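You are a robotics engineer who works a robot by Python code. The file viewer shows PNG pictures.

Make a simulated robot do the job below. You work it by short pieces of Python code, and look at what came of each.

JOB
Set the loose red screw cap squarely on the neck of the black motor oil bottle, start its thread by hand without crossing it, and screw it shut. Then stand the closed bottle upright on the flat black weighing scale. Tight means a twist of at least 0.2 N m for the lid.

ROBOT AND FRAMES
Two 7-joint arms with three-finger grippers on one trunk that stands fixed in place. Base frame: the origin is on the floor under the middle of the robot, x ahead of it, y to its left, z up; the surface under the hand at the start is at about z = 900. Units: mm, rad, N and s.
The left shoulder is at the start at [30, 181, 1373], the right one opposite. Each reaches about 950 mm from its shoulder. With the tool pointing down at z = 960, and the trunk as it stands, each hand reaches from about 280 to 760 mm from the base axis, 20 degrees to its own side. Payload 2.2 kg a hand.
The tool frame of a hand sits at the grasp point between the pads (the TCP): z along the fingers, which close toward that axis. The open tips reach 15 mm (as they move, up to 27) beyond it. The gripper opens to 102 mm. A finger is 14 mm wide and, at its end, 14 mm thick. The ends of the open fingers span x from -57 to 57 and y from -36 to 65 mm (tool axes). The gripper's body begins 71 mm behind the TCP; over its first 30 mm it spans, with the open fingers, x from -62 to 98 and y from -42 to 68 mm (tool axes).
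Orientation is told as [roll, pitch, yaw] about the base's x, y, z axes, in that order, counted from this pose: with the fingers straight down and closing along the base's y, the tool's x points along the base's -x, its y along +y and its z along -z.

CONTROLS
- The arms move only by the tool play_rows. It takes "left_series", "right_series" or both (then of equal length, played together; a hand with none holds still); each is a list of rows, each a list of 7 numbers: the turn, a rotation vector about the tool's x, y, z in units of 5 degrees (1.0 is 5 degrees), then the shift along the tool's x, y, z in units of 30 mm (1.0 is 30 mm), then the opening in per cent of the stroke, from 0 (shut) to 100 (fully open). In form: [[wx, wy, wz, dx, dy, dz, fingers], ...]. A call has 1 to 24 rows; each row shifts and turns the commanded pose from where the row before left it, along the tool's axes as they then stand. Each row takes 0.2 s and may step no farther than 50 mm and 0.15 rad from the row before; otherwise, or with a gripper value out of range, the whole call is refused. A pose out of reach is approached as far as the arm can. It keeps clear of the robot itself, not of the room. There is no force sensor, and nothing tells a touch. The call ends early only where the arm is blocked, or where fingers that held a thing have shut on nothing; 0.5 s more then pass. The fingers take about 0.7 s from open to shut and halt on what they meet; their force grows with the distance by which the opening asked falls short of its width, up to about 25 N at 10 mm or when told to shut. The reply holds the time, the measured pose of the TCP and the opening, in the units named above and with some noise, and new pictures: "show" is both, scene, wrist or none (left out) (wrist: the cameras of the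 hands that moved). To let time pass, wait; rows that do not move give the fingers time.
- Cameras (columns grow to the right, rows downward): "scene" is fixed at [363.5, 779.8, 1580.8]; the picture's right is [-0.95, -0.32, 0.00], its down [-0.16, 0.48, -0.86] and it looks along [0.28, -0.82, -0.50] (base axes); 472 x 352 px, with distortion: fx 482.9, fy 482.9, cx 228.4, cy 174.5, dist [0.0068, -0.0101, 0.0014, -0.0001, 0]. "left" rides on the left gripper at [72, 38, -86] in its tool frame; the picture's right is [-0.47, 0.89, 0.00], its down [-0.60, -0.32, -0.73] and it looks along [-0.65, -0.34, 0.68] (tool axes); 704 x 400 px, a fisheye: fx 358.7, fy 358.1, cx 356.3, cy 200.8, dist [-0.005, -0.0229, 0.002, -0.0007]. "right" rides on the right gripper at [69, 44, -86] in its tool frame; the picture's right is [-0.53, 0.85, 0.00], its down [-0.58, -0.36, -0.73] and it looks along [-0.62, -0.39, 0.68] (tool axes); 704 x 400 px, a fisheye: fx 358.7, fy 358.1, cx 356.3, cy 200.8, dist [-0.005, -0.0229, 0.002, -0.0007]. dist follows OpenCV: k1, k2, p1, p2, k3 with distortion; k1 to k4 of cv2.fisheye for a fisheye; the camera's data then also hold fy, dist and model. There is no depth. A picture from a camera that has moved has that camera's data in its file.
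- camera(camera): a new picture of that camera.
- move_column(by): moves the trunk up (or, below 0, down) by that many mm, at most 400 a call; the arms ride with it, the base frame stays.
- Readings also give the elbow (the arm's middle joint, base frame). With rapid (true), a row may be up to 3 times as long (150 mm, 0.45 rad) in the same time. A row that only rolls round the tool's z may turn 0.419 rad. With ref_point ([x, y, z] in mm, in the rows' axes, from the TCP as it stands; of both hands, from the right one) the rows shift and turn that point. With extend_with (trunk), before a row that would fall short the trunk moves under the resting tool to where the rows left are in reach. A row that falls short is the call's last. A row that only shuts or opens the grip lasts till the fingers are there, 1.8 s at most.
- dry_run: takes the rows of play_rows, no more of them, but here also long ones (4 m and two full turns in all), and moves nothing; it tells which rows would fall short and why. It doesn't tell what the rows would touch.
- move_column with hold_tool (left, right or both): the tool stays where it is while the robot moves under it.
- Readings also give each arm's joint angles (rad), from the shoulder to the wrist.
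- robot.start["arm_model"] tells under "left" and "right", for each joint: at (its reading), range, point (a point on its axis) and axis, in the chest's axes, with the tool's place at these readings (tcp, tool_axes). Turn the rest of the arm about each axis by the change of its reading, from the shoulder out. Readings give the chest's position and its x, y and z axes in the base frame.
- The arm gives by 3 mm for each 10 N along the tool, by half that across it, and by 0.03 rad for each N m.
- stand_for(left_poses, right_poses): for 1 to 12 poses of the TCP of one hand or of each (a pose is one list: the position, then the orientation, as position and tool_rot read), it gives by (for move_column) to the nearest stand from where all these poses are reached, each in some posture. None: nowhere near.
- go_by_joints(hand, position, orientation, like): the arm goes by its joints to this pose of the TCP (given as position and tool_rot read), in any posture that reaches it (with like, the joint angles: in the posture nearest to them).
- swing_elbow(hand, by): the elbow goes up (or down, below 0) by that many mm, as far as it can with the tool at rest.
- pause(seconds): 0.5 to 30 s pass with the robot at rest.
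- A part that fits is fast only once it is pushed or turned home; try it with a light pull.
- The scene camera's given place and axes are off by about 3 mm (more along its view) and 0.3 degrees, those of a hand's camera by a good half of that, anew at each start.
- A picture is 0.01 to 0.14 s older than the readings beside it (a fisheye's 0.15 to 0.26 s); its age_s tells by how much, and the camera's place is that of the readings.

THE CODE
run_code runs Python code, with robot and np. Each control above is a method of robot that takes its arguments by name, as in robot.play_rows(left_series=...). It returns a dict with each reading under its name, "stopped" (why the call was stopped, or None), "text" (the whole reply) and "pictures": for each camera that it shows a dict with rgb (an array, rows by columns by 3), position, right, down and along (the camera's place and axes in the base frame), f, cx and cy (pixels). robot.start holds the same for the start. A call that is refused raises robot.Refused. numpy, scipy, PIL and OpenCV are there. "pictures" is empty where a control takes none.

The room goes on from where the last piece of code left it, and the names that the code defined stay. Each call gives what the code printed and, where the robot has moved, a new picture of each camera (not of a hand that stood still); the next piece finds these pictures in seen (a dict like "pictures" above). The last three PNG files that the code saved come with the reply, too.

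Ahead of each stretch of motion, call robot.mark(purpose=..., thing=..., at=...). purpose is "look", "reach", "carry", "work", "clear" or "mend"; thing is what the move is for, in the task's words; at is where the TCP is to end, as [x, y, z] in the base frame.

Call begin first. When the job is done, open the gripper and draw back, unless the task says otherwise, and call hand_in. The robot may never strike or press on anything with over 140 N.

Request:
begin()

```text
The code runs in /workdir/runs/start0.
t: 0.0
left_position: [534.3, 394.2, 1361.9]
left_tool_rot: [-0.002, 0.001, -0.002]
left_opening: 100.0
left_joint angles: [0.246, 0.37, -0.01, 1.48, -0.36, 1.232, -0.136]
left_elbow: [197.4, 336.3, 1676.5]
right_position: [527.1, -60.5, 1363.1]
right_tool_rot: [-0.002, 0.001, 0.0]
right_opening: 99.7
right_joint angles: [-0.37, 0.38, 0.232, 1.48, -0.351, 1.199, 0.522]
right_elbow: [226.2, -213.7, 1680.6]
trunk travel left (down, up): [-457.0, 83.0]
chest position: [5.2, 0.7, 1371.0]
chest axes: [[1.0, -0.0025, -0.0031], [0.0025, 1.0, -0.001], [0.0031, 0.001, 1.0]]
at 0 s; pictures: scene, right, left
```

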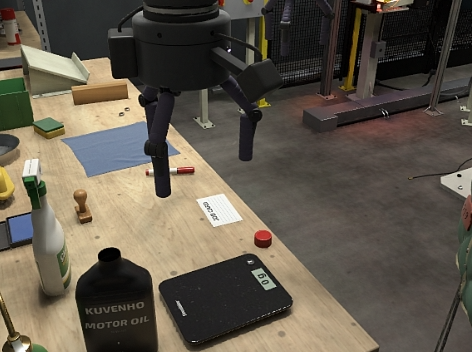

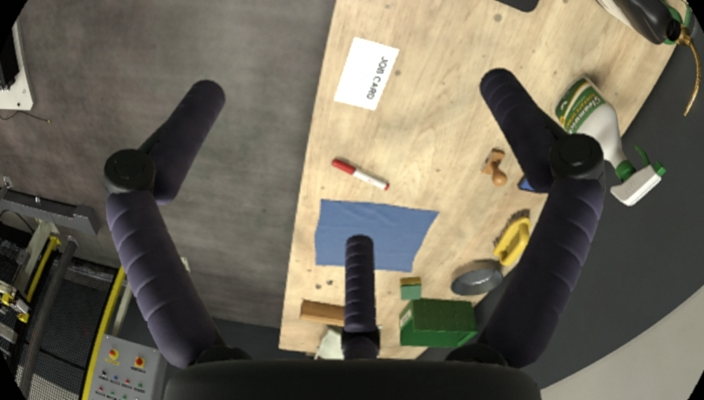

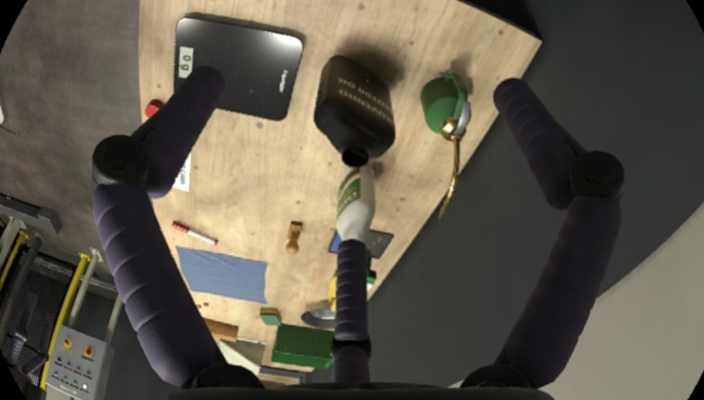

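```python
import numpy as np, cv2, json
from PIL import Image
s=robot.start
print(s.keys())
for k,v in s.items():
    if k not in('pictures','text'): print(k,v)
P0=s['pictures']
for n,p in P0.items():
    print(n,{k:v for k,v in p.items() if k!='rgb'})
    Image.fromarray(p['rgb']).resize((p['rgb'].shape[1]*(3 if n=='scene' else 2),p['rgb'].shape[0]*(3 if n=='scene' else 2)),Image.LANCZOS).save(n+'0.png')
```

```text
dict_keys(['stopped', 'text', 't', 'left_position', 'left_tool_rot', 'left_opening', 'left_joint angles', 'left_elbow', 'right_position', 'right_tool_rot', 'right_opening', 'right_joint angles', 'right_elbow', 'trunk travel left (down, up)', 'chest position', 'chest axes', 'pictures', 'arm_model'])
stopped None
t 0.0
left_position [534.3, 394.2, 1361.9]
left_tool_rot [-0.002, 0.001, -0.002]
left_opening 100.0
left_joint angles [0.246, 0.37, -0.01, 1.48, -0.36, 1.232, -0.136]
left_elbow [197.4, 336.3, 1676.5]
right_position [527.1, -60.5, 1363.1]
right_tool_rot [-0.002, 0.001, 0.0]
right_opening 99.7
right_joint angles [-0.37, 0.38, 0.232, 1.48, -0.351, 1.199, 0.522]
right_elbow [226.2, -213.7, 1680.6]
trunk travel left (down, up) [-457.0, 83.0]
chest position [5.2, 0.7, 1371.0]
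chest axes [[1.0, -0.0025, -0.0031], [0.0025, 1.0, -0.001], [0.0031, 0.001, 1.0]]
arm_model {'left': {'at': [0.24679, 0.37088, -0.01065, 1.47969, -0.35971, 1.23185, -0.13596], 'range': [[-2.25147, 2.25147], [-1.46608, 2.05949], [-0.45379, 1.65806], [0.03491, 2.56563], [-2.86234, 2.86234], [-2.00713, 2.00713], [-3.00197, 3.00197]], 'point': [[26.2, 122.5, -155.8], [25.7, 179.8, 1.6], [91.0, 255.0, 160.1], [189.0, 333.7, 304.0], [302.2, 363.0, 301.4], [522.1, 393.6, 224.4], [522.5, 393.7, 154.4]], 'axis': [[-0.0029, 0.3419, 0.9397], [-0.2433, 0.9113, -0.3323], [-0.2433, 0.9113, -0.3323], [-0.2433, 0.9113, -0.3323], [-0.9358, -0.1304, 0.3275], [-0.1379, 0.9904, 0.0003], [-0.0053, -0.001, 1.0]], 'slides': [False, False, False, False, False, False, False], 'tcp': [523.3, 393.8, -4.1], 'tool_axes': [[-1.0, -0.0024, -0.0053], [-0.0024, 1.0, 0.001], [0.0053, 0.001, -1.0]]}, 'right': {'at': [-0.37088, 0.37978, 0.23283, 1.48056, -0.35081, 1.19939, 0.52133], 'range': [[-2.25147, 2.25147], [-1.46608, 2.05949], [-0.45379, 1.65806], [0.03491, 2.56563], [-2.86234, 2.86234], [-2.00713, 2.00713], [-3.00197, 3.00197]], 'point': [[26.2, -125.1, -156.1], [25.7, -182.7, 1.2], [89.8, -218.8, 173.3], [218.7, -216.8, 314.3], [325.8, -170.1, 308.1], [515.8, -60.4, 223.9], [516.2, -60.3, 153.9]], 'axis': [[0.0029, 0.3439, -0.939], [-0.3634, 0.8752, 0.3194], [-0.3634, 0.8752, 0.3194], [-0.3634, 0.8752, 0.3194], [0.8088, 0.4665, -0.3581], [-0.5002, 0.8659, -0.0015], [0.0052, 0.0012, -1.0]], 'slides': [False, False, False, False, False, False, False], 'tcp': [517.0, -60.1, -4.6], 'tool_axes': [[-1.0, -0.0024, -0.0052], [-0.0024, 1.0, 0.0012], [0.0052, 0.0012, -1.0]]}}
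scene {'position': array([ 363.5,  779.8, 1580.8]), 'right': array([-0.9478, -0.319 ,  0.    ]), 'down': array([-0.1601,  0.4756, -0.8649]), 'along': array([ 0.2759, -0.8198, -0.5019]), 'f': 482.9, 'cx': 228.4, 'cy': 174.5, 'fy': 482.9, 'dist': array([ 0.0068, -0.0101,  0.0014, -0.0001,  0.    ]), 'model': 'radial', 'age_s': 0.088}
right {'position': array([ 456.7,  -17.4, 1449.4]), 'right': array([5.329e-01, 8.462e-01, 1.000e-04]), 'down': array([ 0.5773, -0.3637,  0.7311]), 'along': array([ 0.6186, -0.3896, -0.6823]), 'f': 358.7, 'cx': 356.3, 'cy': 200.8, 'fy': 358.1, 'dist': array([-0.005 , -0.0229,  0.002 , -0.0007]), 'model': 'fisheye', 'age_s': 0.229}
left {'position': array([ 460.2,  431.8, 1448.1]), 'right': array([ 0.4644,  0.8856, -0.0015]), 'down': array([ 0.6052, -0.3161,  0.7306]), 'along': array([ 0.6466, -0.3402, -0.6828]), 'f': 358.7, 'cx': 356.3, 'cy': 200.8, 'fy': 358.1, 'dist': array([-0.005 , -0.0229,  0.002 , -0.0007]), 'model': 'fisheye', 'age_s': 0.227}
at 0 s; pictures: scene0.png, right0.png, left0.png
```

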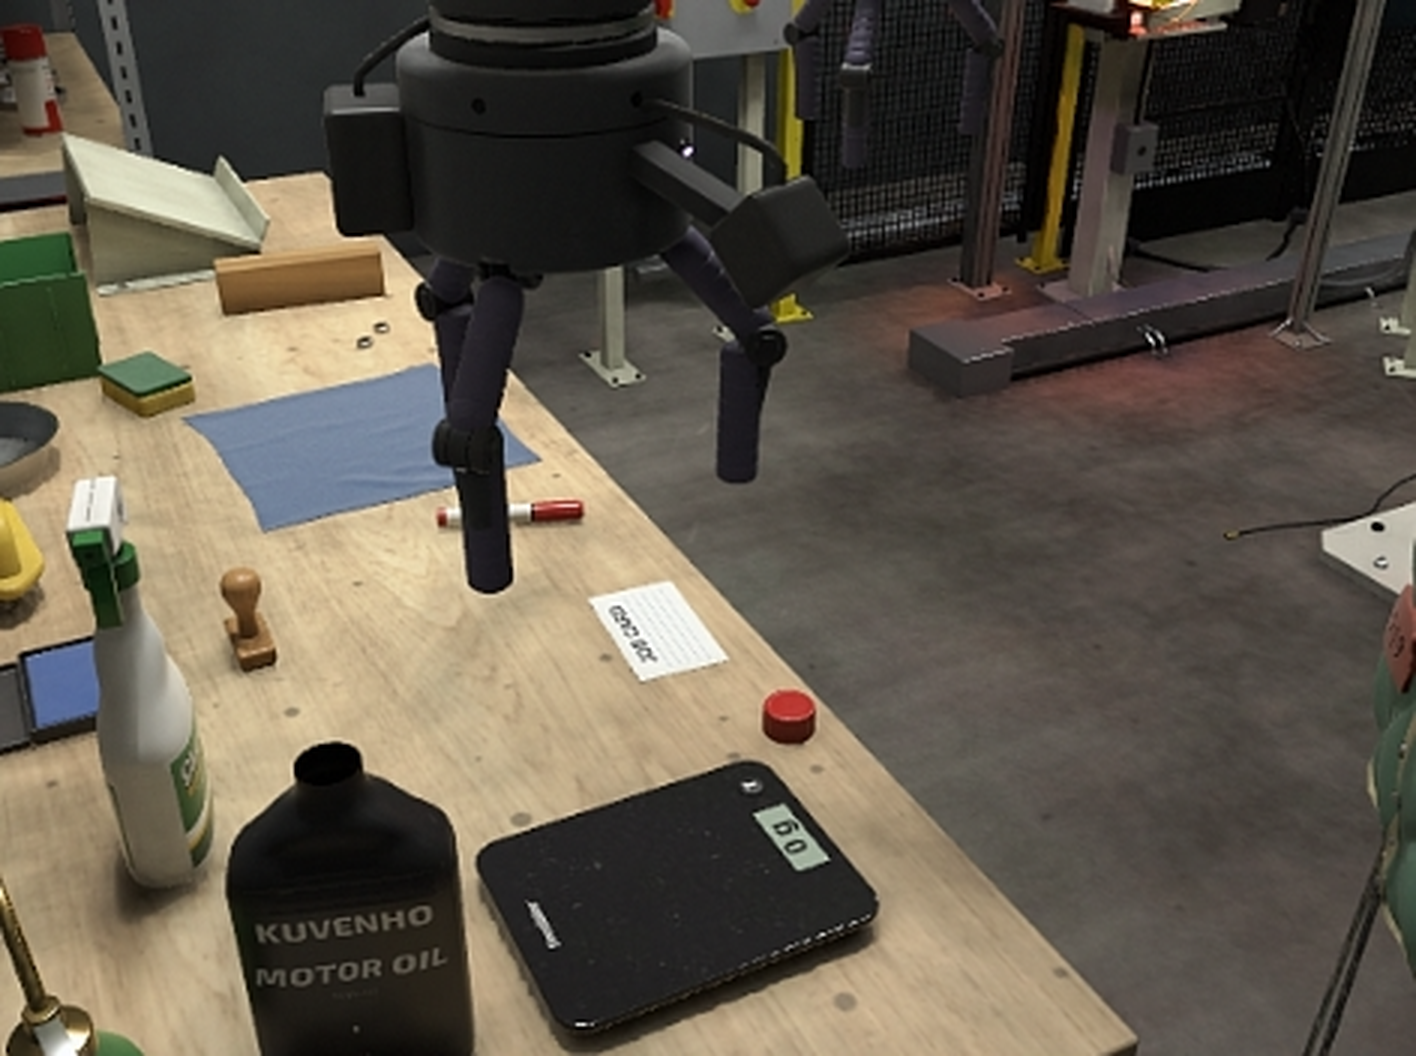

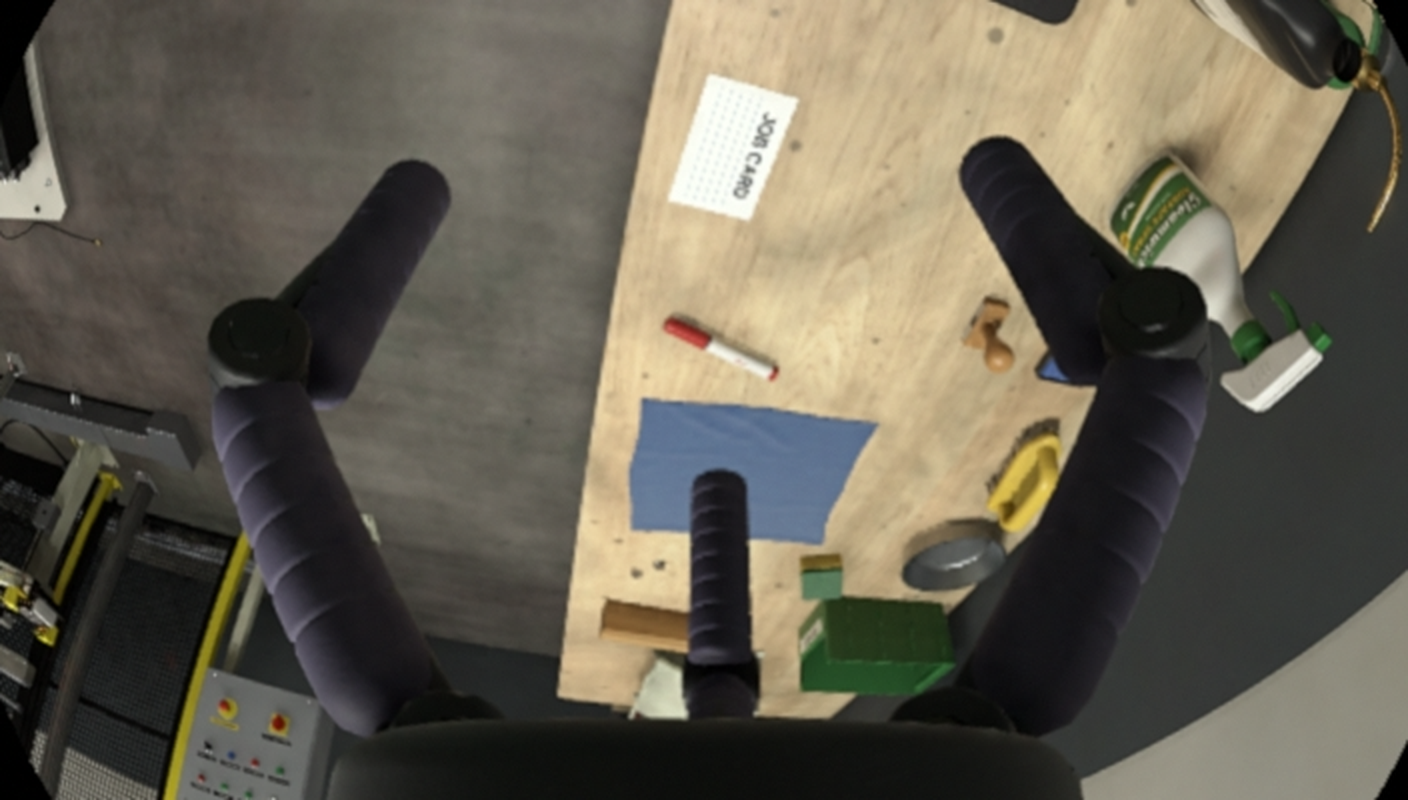

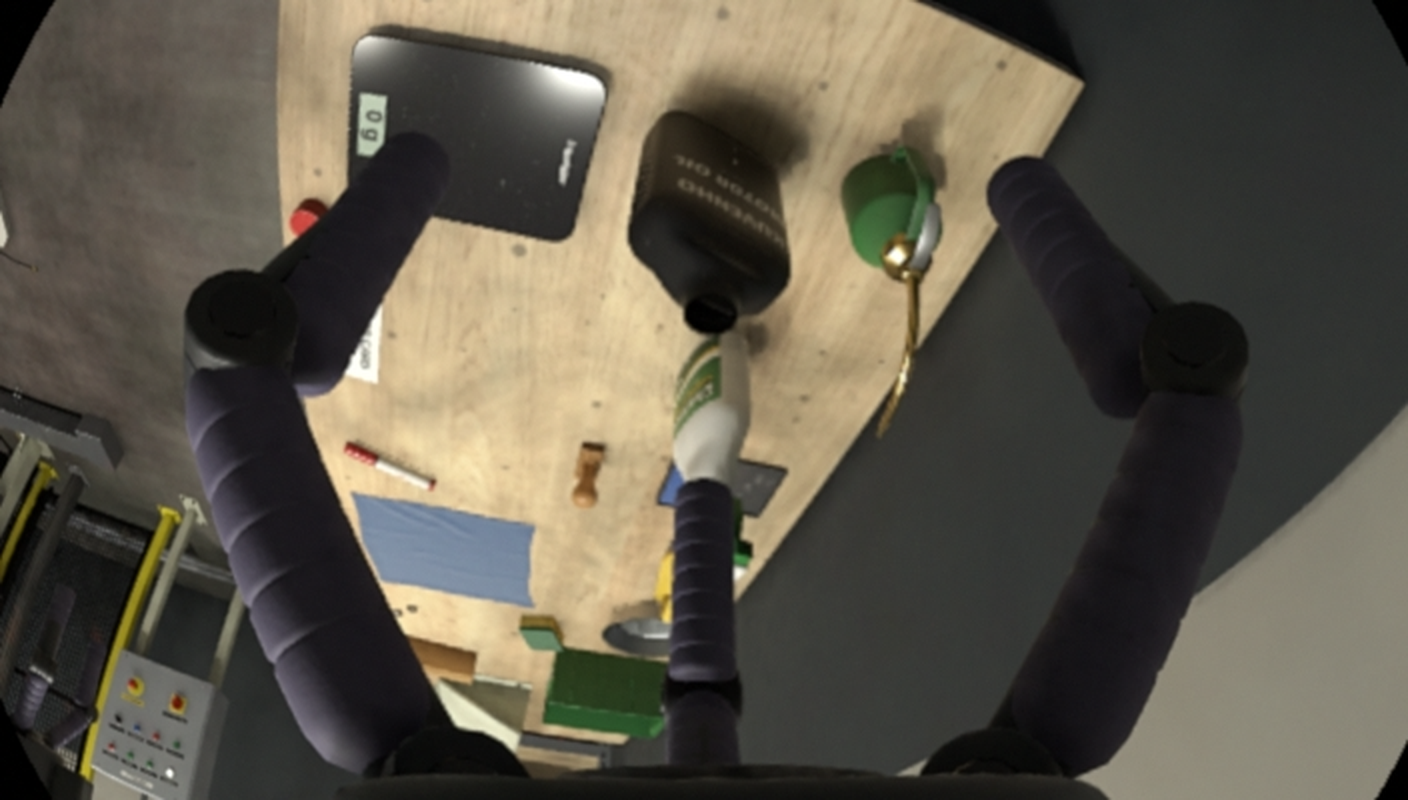

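```python
from scipy.spatial.transform import Rotation as Rot
from scipy.optimize import least_squares
def K(p): return np.array([[p['f'],0,p['cx']],[0,p['fy'],p['cy']],[0,0,1.]])
def CR(p):
    M=np.array([p['right'],p['down'],p['along']]).T
    u,_,vt=np.linalg.svd(M); return u@vt
def ray(p,u,v):
    pt=np.array([[[u,v]]],float)
    if p['model']=='fisheye':
        x=(u-p['cx'])/p['f']; y=(v-p['cy'])/p['fy']; td=np.hypot(x,y); t=td; k=p['dist']
        for _ in range(30): t=td/(1+k[0]*t**2+k[1]*t**4+k[2]*t**6+k[3]*t**8)
        d=np.array([x/td*np.sin(t),y/td*np.sin(t),np.cos(t)])
    else:
        q=cv2.undistortPoints(pt,K(p),np.array(p['dist']))[0,0]; d=np.array([q[0],q[1],1.])
    d=CR(p)@d
    return np.array(p['position'],float),d/np.linalg.norm(d)
def proj(p,X):
    X=np.atleast_2d(np.array(X,float)); c=(X-p['position'])@CR(p)
    if p['model']=='fisheye':
        r=np.hypot(c[:,0],c[:,1]); t=np.arctan2(r,c[:,2]); k=p['dist']
        td=t*(1+k[0]*t**2+k[1]*t**4+k[2]*t**6+k[3]*t**8)
        return np.c_[p['cx']+p['f']*td*c[:,0]/r,p['cy']+p['fy']*td*c[:,1]/r]
    return cv2.projectPoints(c,np.zeros(3),np.zeros(3),K(p),np.array(p['dist']))[0][:,0]
def onz(p,u,v,z):
    o,d=ray(p,u,v); return o+d*(z-o[2])/d[2]
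def tri(*obs):
    A=np.zeros((3,3));b=np.zeros(3);rs=[ray(*o) for o in obs]
    for o,d in rs:
        M=np.eye(3)-np.outer(d,d);A+=M;b+=M@o
    X=np.linalg.solve(A,b)
    return X.round(1),[round(float(np.linalg.norm(np.cross(X-o,d))),1) for o,d in rs]
def crop(p,x0,y0,x1,y1,s,name,gamma=1,pts=None,grid=True):
    im=p['rgb'][y0:y1,x0:x1].astype(float)
    im=(255*(im/255)**gamma).astype(np.uint8)
    im=cv2.resize(im,None,fx=s,fy=s,interpolation=cv2.INTER_CUBIC)
    if grid:
        for x in range((x0//10+1)*10,x1,10):
            X=int((x-x0+.5)*s); cv2.line(im,(X,0),(X,8),(0,255,255),1); cv2.putText(im,str(x),(X-12,20),0,.35,(0,255,255))
        for y in range((y0//10+1)*10,y1,10):
            Y=int((y-y0+.5)*s); cv2.line(im,(0,Y),(8,Y),(0,255,255),1); cv2.putText(im,str(y),(10,Y+4),0,.35,(0,255,255))
    if pts is not None:
        for u,v in pts: cv2.circle(im,(int((u-x0+.5)*s),int((v-y0+.5)*s)),1,(0,255,0),-1)
    if name: Image.fromarray(im).save(name)
    return im
def avg(cam,n=8):
    ps=[robot.camera(camera=cam)['pictures'][cam] for _ in range(n)]
    p=dict(ps[-1]); p['rgb']=np.mean([q['rgb'] for q in ps],0)
    for k in('position','right','down','along'): p[k]=np.mean([q[k] for q in ps],0)
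    return p
S0=avg('scene');L0=avg('left');R0=avg('right')
print(L0['position'],R0['position'])
s3=lambda u,v:(S0,(u+.5)/3-.5,(v+.5)/3-.5)
l2=lambda u,v:(L0,(u+.5)/2-.5,(v+.5)/2-.5)
r2=lambda u,v:(R0,(u+.5)/2-.5,(v+.5)/2-.5)
print('neck',tri(s3(329,763),l2(711,314),r2(1347,60)))
print('knot',tri(s3(521,819),l2(519,250),r2(995,36)))
print('knot2',tri(s3(606,658),r2(796,146)))
print('knot3',tri(s3(817,769),l2(318,172)))
print('card',tri(s3(643,681),r2(798,98),l2(378,382)))
print('cap',onz(*s3(789,706),920),tri(s3(789,706),l2(305,222)))
crop(S0,65,230,175,352,8,'a.png',.5)
crop(L0,300,40,420,180,7,'b.png',.5)
crop(S0,240,215,290,260,16,'c.png',.8)
```

```text
[ 460.2  431.8 1448.1] [ 456.7  -17.4 1449.4]
neck (array([ 713.9,  296.2, 1107.5]), [3.8, 2.3, 1.8])
knot (array([712.2,  91.2, 898.7]), [4.5, 3.5, 1.3])
knot2 (array([ 726.2, -103.2,  902.5]), [2.7, 2.7])
knot3 (array([527.9,  -3.3, 921.6]), [2.1, 2.1])
card (array([691.5, -74.9, 945.4]), [29.7, 22.8, 47.0])
cap [567.78777446 -68.02217334 920.        ] (array([553.7, -25.4, 954.7]), [3.8, 3.8])
at 0 s; pictures: a.png, b.png, c.png
```

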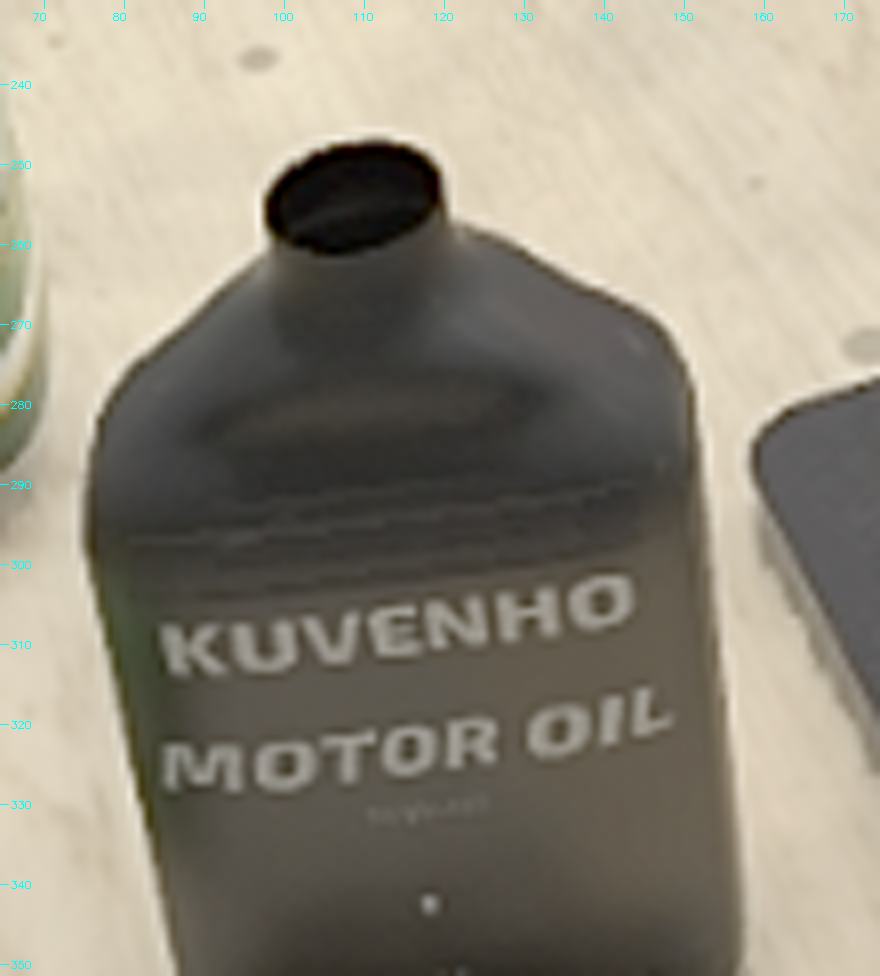

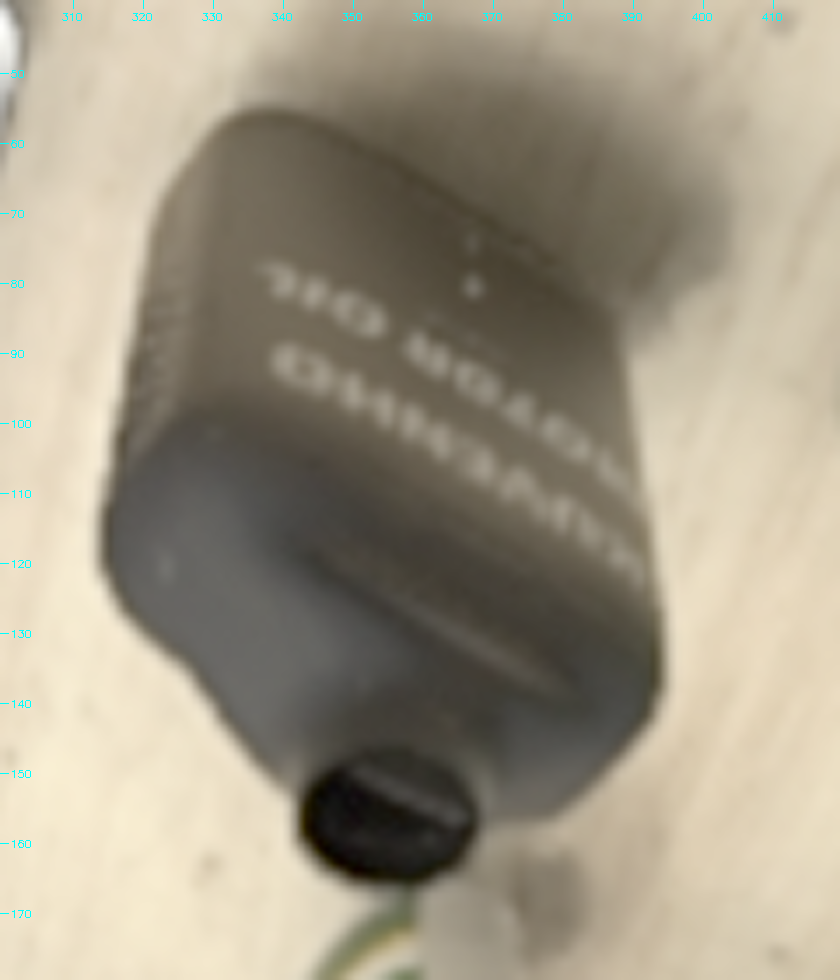

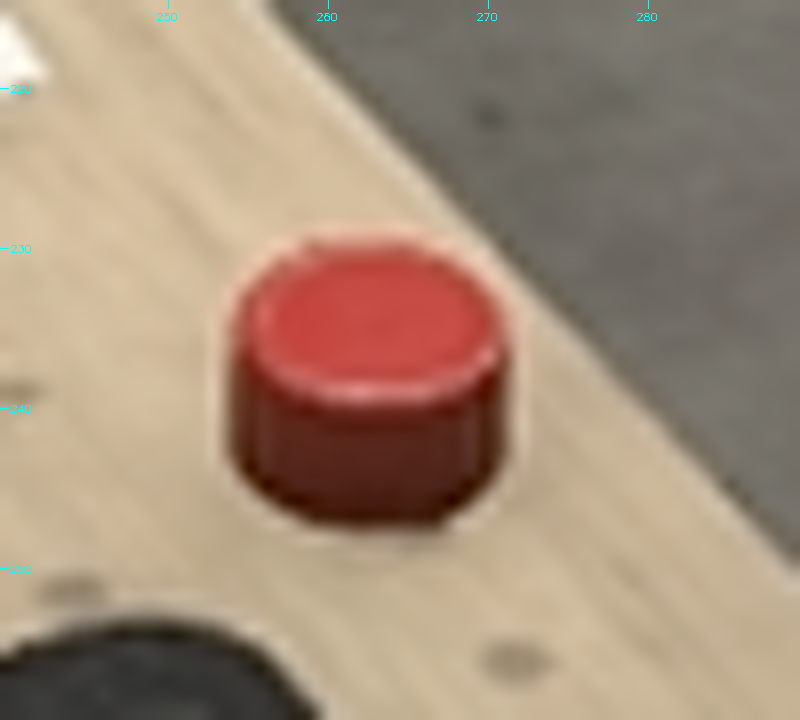

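```python
def ortho(p,z,xr=(300,1200),yr=(-450,650),res=1.0):
    xs=np.arange(xr[1],xr[0],-res); ys=np.arange(yr[1],yr[0],-res)
    Y,X=np.meshgrid(ys,xs); P=np.c_[X.ravel(),Y.ravel(),np.full(X.size,z)]
    uv=proj(p,P).astype(np.float32)
    im=cv2.remap(p['rgb'].astype(np.float32),uv[:,0].reshape(X.shape),uv[:,1].reshape(X.shape),cv2.INTER_CUBIC).clip(0,255).astype(np.uint8)
    st=100 if res>=.5 else 10
    for x in range(int(np.ceil(xr[0]/st)*st),int(xr[1]),st):
        r=int((xr[1]-x)/res); cv2.putText(im,str(x),(2,r),0,.4,(0,255,255))
        for y in range(int(np.ceil(yr[0]/st)*st),int(yr[1]),st):
            c=int((yr[1]-y)/res); cv2.drawMarker(im,(c,r),(0,255,255),0,7); cv2.putText(im,str(y),(c-10,12),0,.4,(0,255,255))
    return im
for n,p in(('a',S0),('b',L0),('c',R0)): Image.fromarray(ortho(p,900)).save(n+'.png')
```

```text
at 0 s; pictures: a.png, b.png, c.png
```

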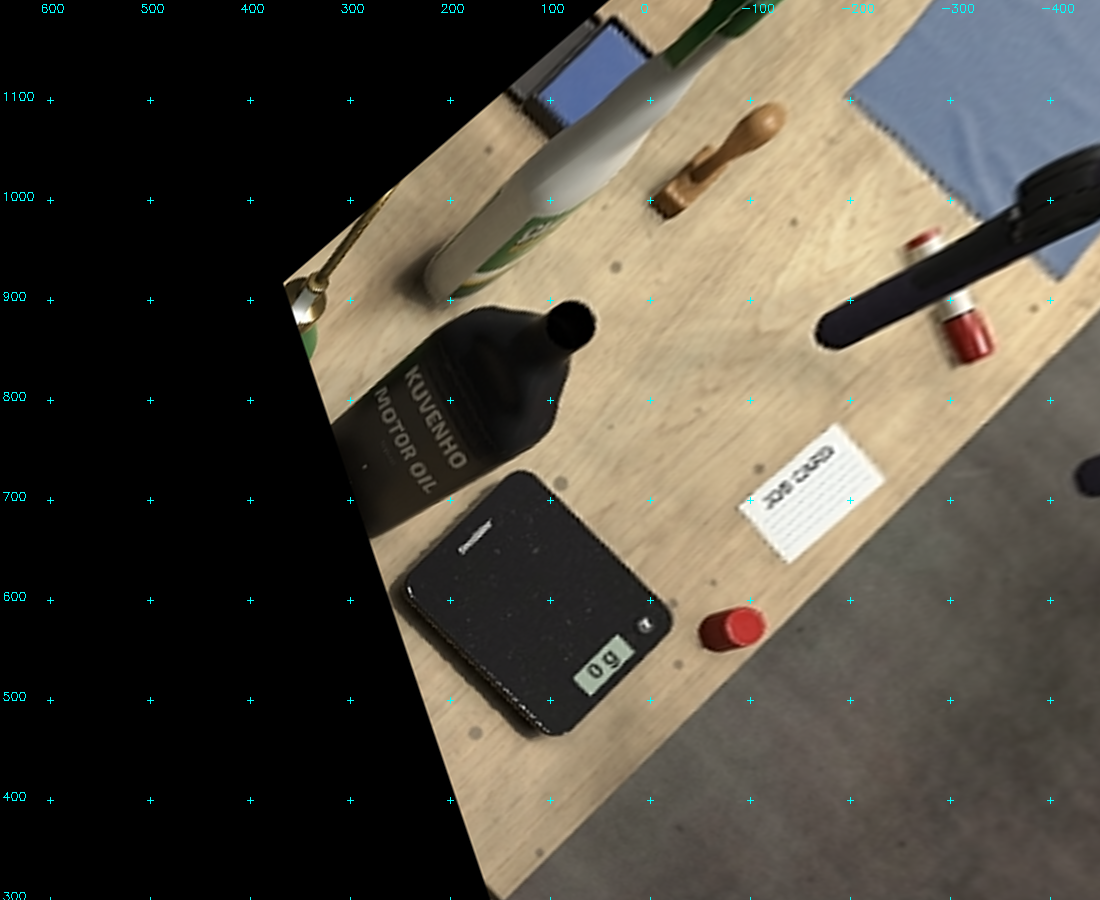

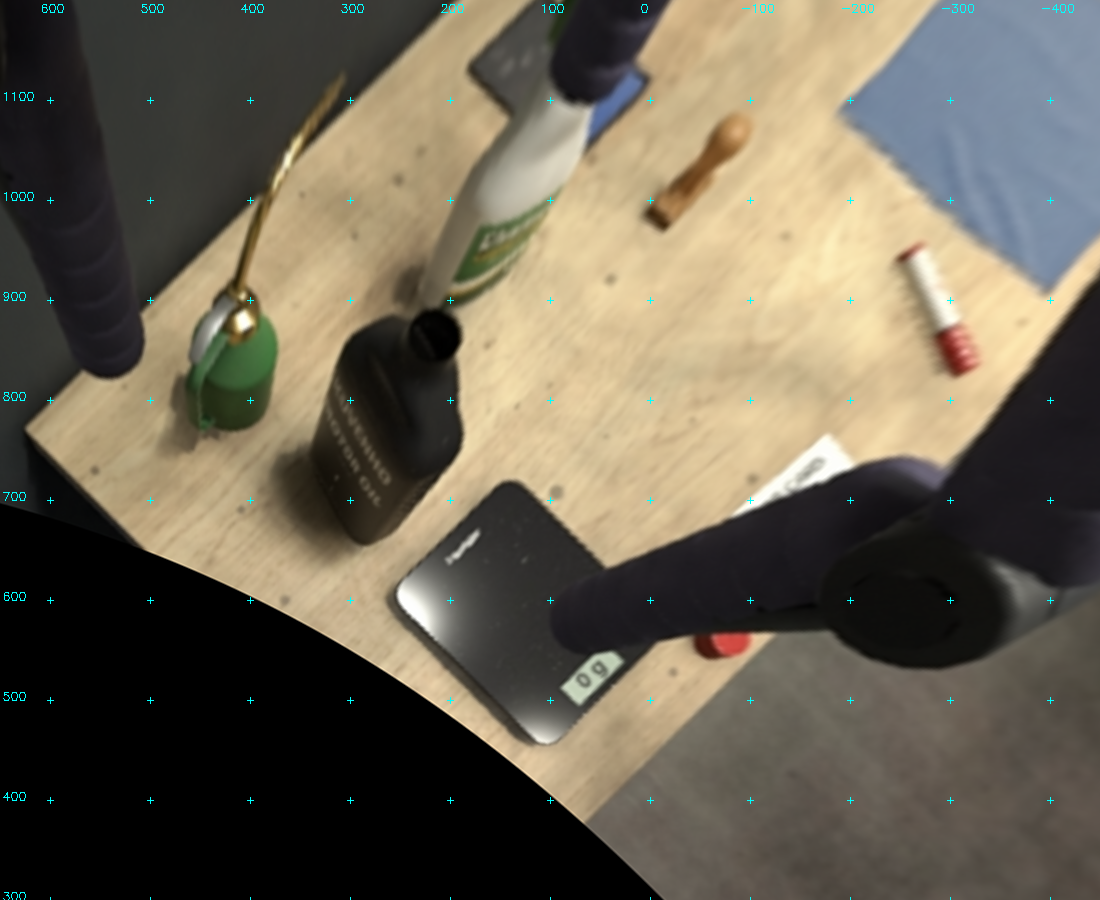

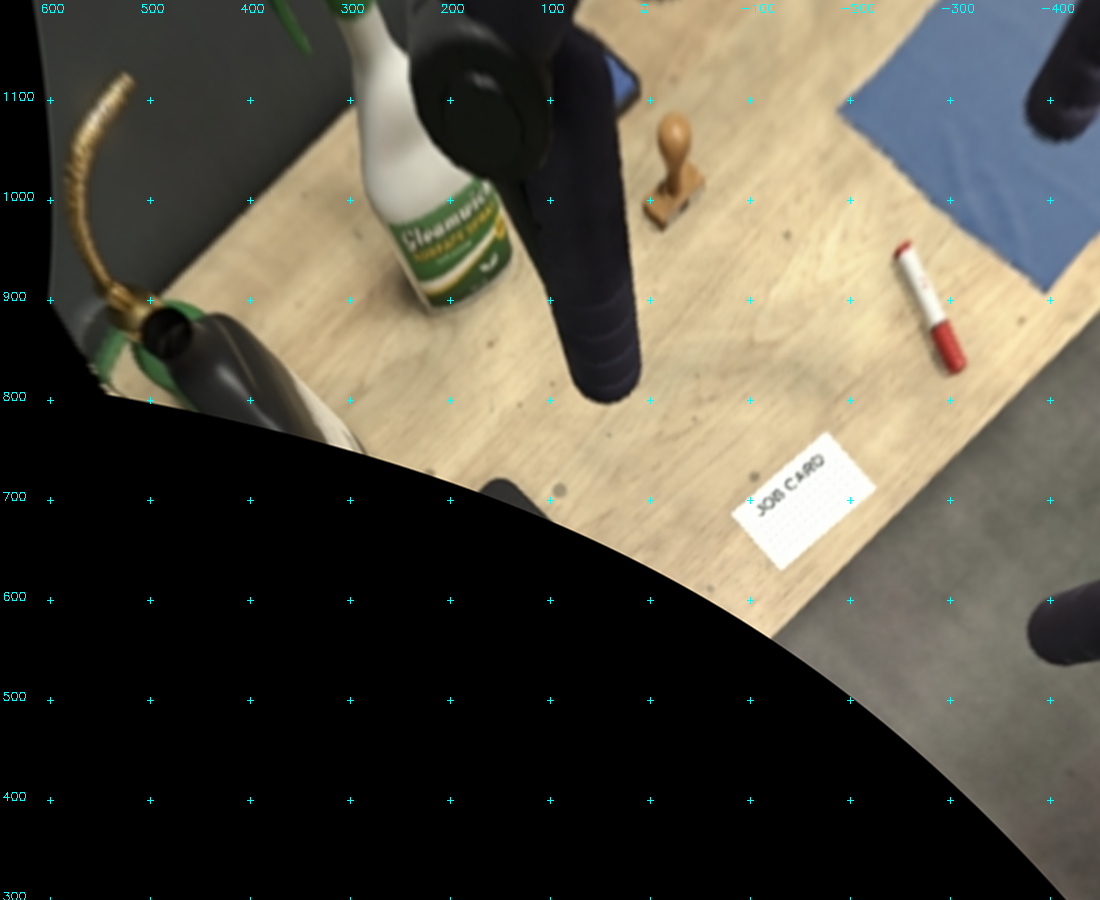

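```python
def blob(p,X,r=14,z=900):
    # centroid of dark knot in ortho patch -> pixel
    res=.5; xs=np.arange(-r,r+.1,res); c=np.array(X,float)
    for it in range(4):
        A,B=np.meshgrid(xs+c[0],xs+c[1],indexing='ij'); uv=proj(p,np.c_[A.ravel(),B.ravel(),np.full(A.size,z)]).astype(np.float32)
        g=cv2.remap(p['rgb'][:,:,0].astype(np.float32),uv[:,0].reshape(A.shape),uv[:,1].reshape(A.shape),cv2.INTER_CUBIC)
        m=np.hypot(A-c[0],B-c[1])<r
        bg=np.percentile(g[m],65); w=(bg-g)*m; w=np.clip(w-.4*w.max(),0,None)
        c=np.array([(w*A).sum(),(w*B).sum()])/w.sum()
    return proj(p,[*c,z])[0],c
feat={ 'k1':{'S':(716,89),'L':(707,93),'R':(709,90)},
 'k2':{'S':(731,-109),'L':(721,-103),'R':(723,-104)},
 'k3':{'S':(535,-28),'L':(527,-23)},
 'k4':{'S':(932,34),'L':(921,39)},
 'k5':{'S':(978,-144),'L':(964,-135),'R':(965,-137)},
 'k6':{'S':(891,-383),'R':(879,-371)},
 'k7':{'S':(617,-63),'R':(611,-60)},
 'k8':{'L':(855,161),'R':(856,159)},
}
cams={'S':S0,'L':L0,'R':R0}
obs=[]
for f,d in feat.items():
    o=[]
    for c,X in d.items():
        uv,cc=blob(cams[c],X,r=11 if f in('k1','k2','k4') else 8); obs.append((f,c,uv)); o.append((c,cc.round(1)))
    print(f,o)
crop(R0,590,0,704,70,10,'a.png',.5)
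crop(S0,100,0,300,210,5,'b.png',.6)
crop(L0,130,0,320,135,6,'c.png',.7)
```

```text
k1 [('S', array([716.8,  89.8])), ('L', array([708. ,  94.1])), ('R', array([710. ,  90.8]))]
k2 [('S', array([ 731.4, -108.9])), ('L', array([ 721. , -102.3])), ('R', array([ 723.3, -104.1]))]
k3 [('S', array([535.8, -27.9])), ('L', array([528.1, -22.7]))]
k4 [('S', array([933.3,  34.4])), ('L', array([921.2,  39.9]))]
k5 [('S', array([ 978. , -143.3])), ('L', array([ 963.9, -135.2])), ('R', array([ 965. , -136.8]))]
k6 [('S', array([ 891.7, -383.5])), ('R', array([ 879.6, -371.1]))]
k7 [('S', array([617.6, -62.9])), ('R', array([611.7, -59.6]))]
k8 [('L', array([855.4, 162.7])), ('R', array([856.4, 159.9]))]
at 0 s; pictures: a.png, b.png, c.png
```

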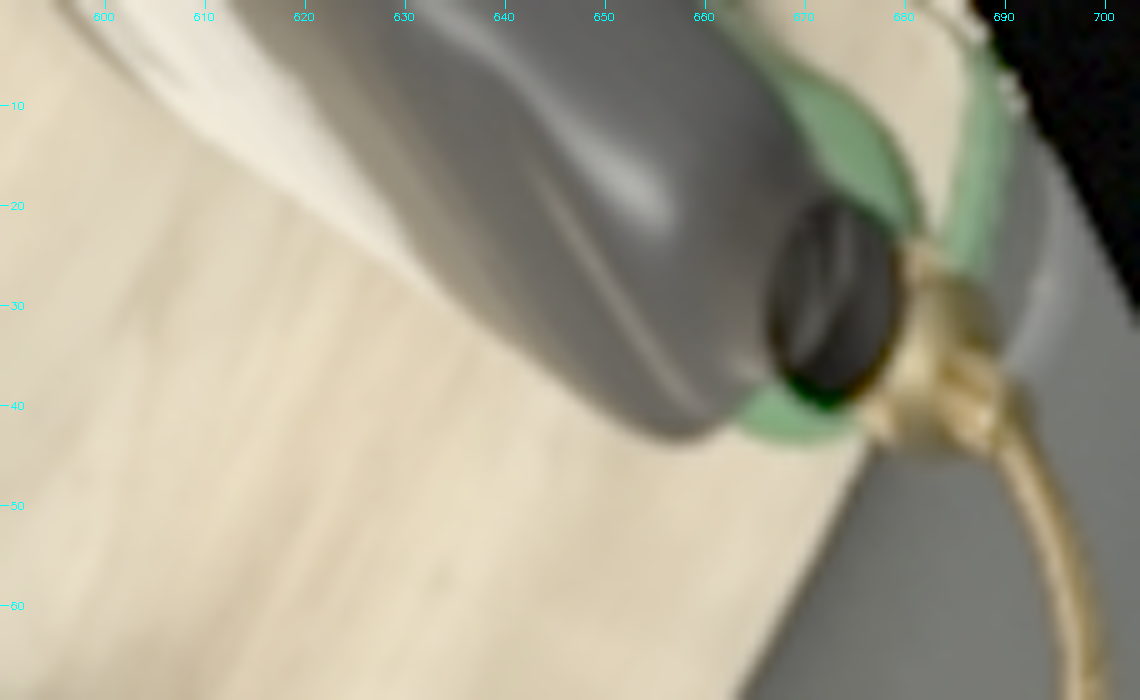

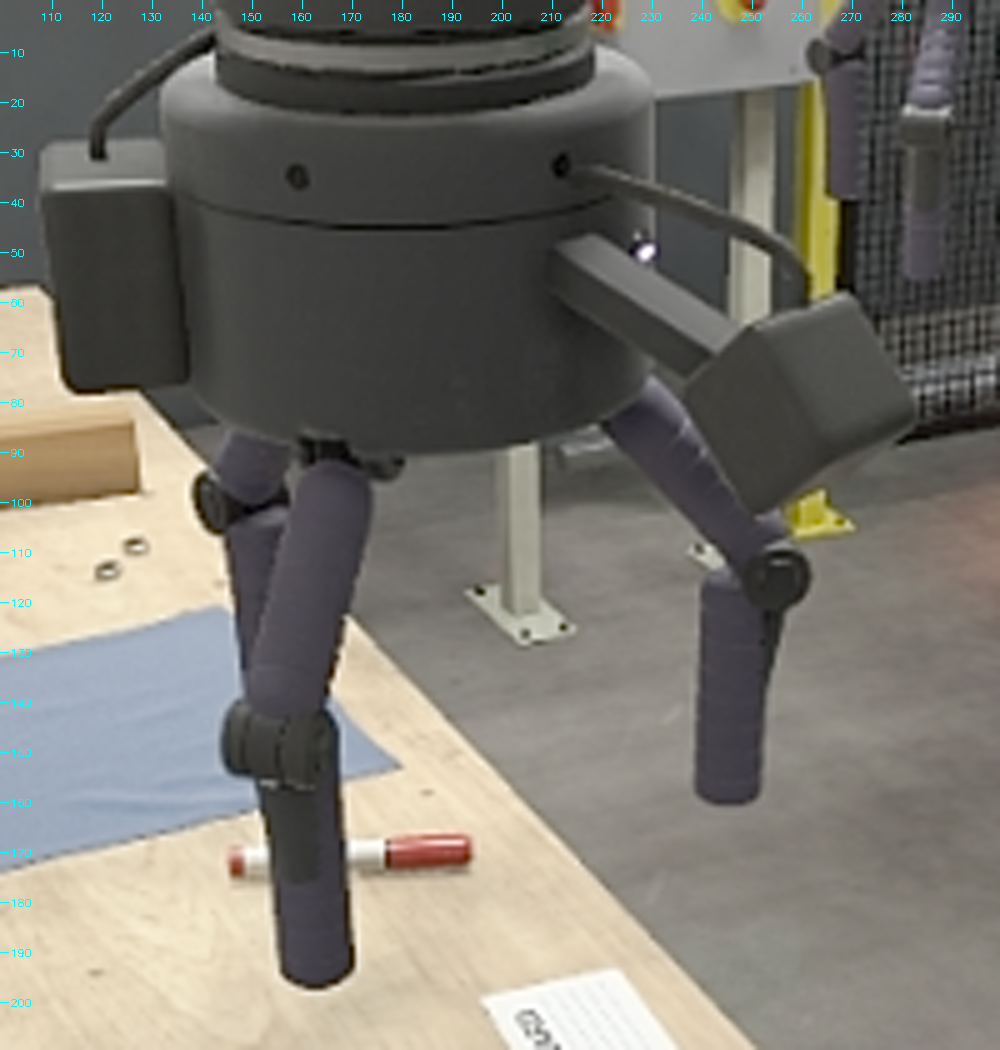

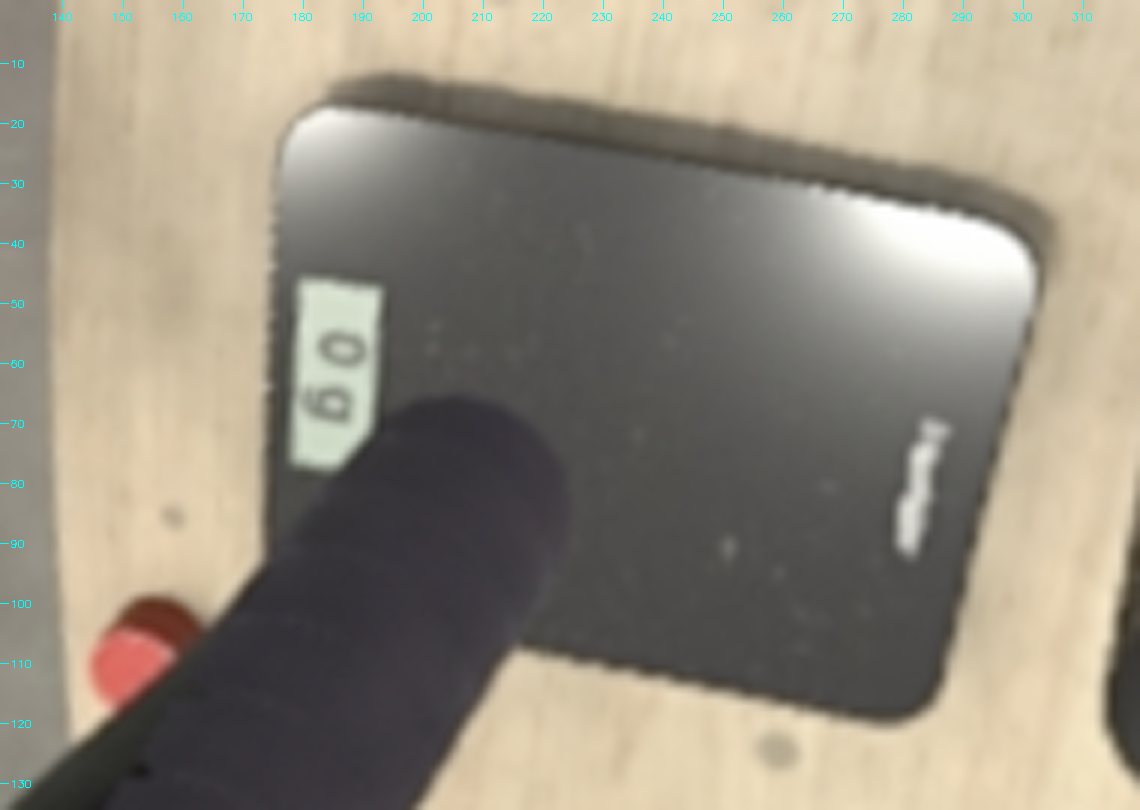

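```python
def adj(p,d):
    q=dict(p); M=Rot.from_rotvec(d[3:6]).as_matrix()@CR(p)
    q['position']=p['position']+d[:3]; q['right'],q['down'],q['along']=M.T; return q
cp=lambda x0,y0,s:(lambda u,v:np.array([x0+u/s-.5,y0+v/s-.5]))
cS=cp(65,230,8);cL=cp(300,40,7);cR=cp(590,0,10);cL2=cp(130,0,6);cS2=cp(240,215,16);cS3=cp(0,0,3)
free=[('neck','S',cS(353,198)),('neck','L',cL(388,816)),('neck','R',cR(835,303)),
 ('d1','S',cS3(796,871)),('d1','L',cL2(384,287)),('d2','S',cS3(831,862)),('d2','L',cL2(299,278)),('d3','S',cS3(787,804)),('d3','L',cL2(290,465)),
 ('cap','S',cS2(371,320))]
free=free[:-1]
tf=sorted(feat); ff=['neck','d1','d2','d3']
def unpack(x):
    C={c:adj(cams[c],x[6*i:6*i+6]) for i,c in enumerate('SLR')}; z=x[18]
    pts={f:np.r_[x[19+2*i:21+2*i],z] for i,f in enumerate(tf)}; o=19+2*len(tf)
    pts.update({f:x[o+3*i:o+3*i+3] for i,f in enumerate(ff)}); return C,pts
def res(x):
    C,pts=unpack(x); r=[]
    for f,c,uv in obs+free: r+=list((proj(C[c],pts[f])[0]-uv)/.3)
    r+=list(x[0:3]/3.5)+list(x[3:6]/.005)+list(x[6:9]/1.7)+list(x[9:12]/.003)+list(x[12:15]/1.7)+list(x[15:18]/.003)+[(x[18]-900)/4]
    return np.array(r)
x0=np.r_[np.zeros(18),900,np.ravel([list(feat[f].values())[0] for f in tf]),[712,296,1108],[520,70,915]*3]
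sol=least_squares(res,x0,x_scale='jac'); C,pts=unpack(sol.x)
np.set_printoptions(suppress=True,precision=3,linewidth=160)
print(sol.x[:19],np.abs(sol.fun).max());print({f:pts[f].round(1) for f in ff})
dS=sol.x[:6].copy()
S1,L1,R1=C['S'],C['L'],C['R']
# cylinder outline helper
def circ(c,r,n=40):
    a=np.linspace(0,2*np.pi,n,endpoint=False); return np.c_[c[0]+r*np.cos(a),c[1]+r*np.sin(a),np.full(n,c[2])]
def hull_d(uv,q):
    h=cv2.convexHull(np.array(uv,np.float32)); return [cv2.pointPolygonTest(h,(float(a),float(b)),True) for a,b in q]
zt=sol.x[18]
qS=[cS2(*a) for a in[(228,420),(231,330),(370,238),(511,335),(509,440),(370,530),(270,502),(475,503),(270,262),(470,265)]]
qL=[cL2(*a) for a in[(91,668),(105,637),(130,606),(160,596),(195,615),(110,702),(128,708)]]
def rc(x):
    P=np.r_[circ([x[0],x[1],zt],x[2],90),circ([x[0],x[1],zt+x[3]],x[2]-.7,90)]
    return np.r_[hull_d(proj(S1,P),qS),hull_d(proj(L1,P),qL)]
sc=least_squares(rc,[558,-62,19,21],diff_step=1e-3);print('cap',sc.x,sc.fun)
nk=pts['neck']
print('neck r',[np.linalg.norm(onz(S1,*cS(*a),nk[2])-nk).round(1) for a in[(264,210),(444,187),(370,140),(340,256)]],[np.linalg.norm(onz(L1,*cL(*a),nk[2])-nk).round(1) for a in[(298,815),(479,815),(390,885),(390,747)]])
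a=ortho(L1,zt,(620,820),(200,400),.25); b=ortho(L1,1050,(620,820),(200,400),.25)
g=lambda im:(255*(im/255.)**.5).astype(np.uint8)
Image.fromarray(g(np.hstack([a,b]))).save('a.png')
Image.fromarray(g(np.hstack([ortho(S1,1050,(620,820),(200,400),.25),ortho(R1,1050,(620,820),(200,400),.25)]))).save('b.png')
Image.fromarray(g(ortho(S1,pts['d1'][2],(420,760),(-110,290),.5))).save('c.png')
```

```text
[ -0.293  -0.527  -2.425   0.003   0.005  -0.001   1.118  -0.505  -0.066   0.002  -0.001   0.002  -1.049   0.63    1.333   0.     -0.001   0.    896.152] 1.378760921841149
{'neck': array([ 713.3,  297.8, 1105.7]), 'd1': array([513.1, 104.4, 919.8]), 'd2': array([496. ,  77.5, 908.7]), 'd3': array([539.4,  31.6, 907.6])}
cap [562.83  -63.976  19.265  19.995] [-0.054 -0.327 -0.719 -0.495 -0.471  0.016  0.032 -0.171 -0.59  -0.838 -0.034  0.314  0.565  0.118  0.276  0.48   1.558]
neck r [np.float64(16.3), np.float64(16.8), np.float64(17.5), np.float64(16.3)] [np.float64(15.8), np.float64(16.2), np.float64(16.2), np.float64(15.8)]
at 0 s; pictures: a.png, b.png, c.png
```

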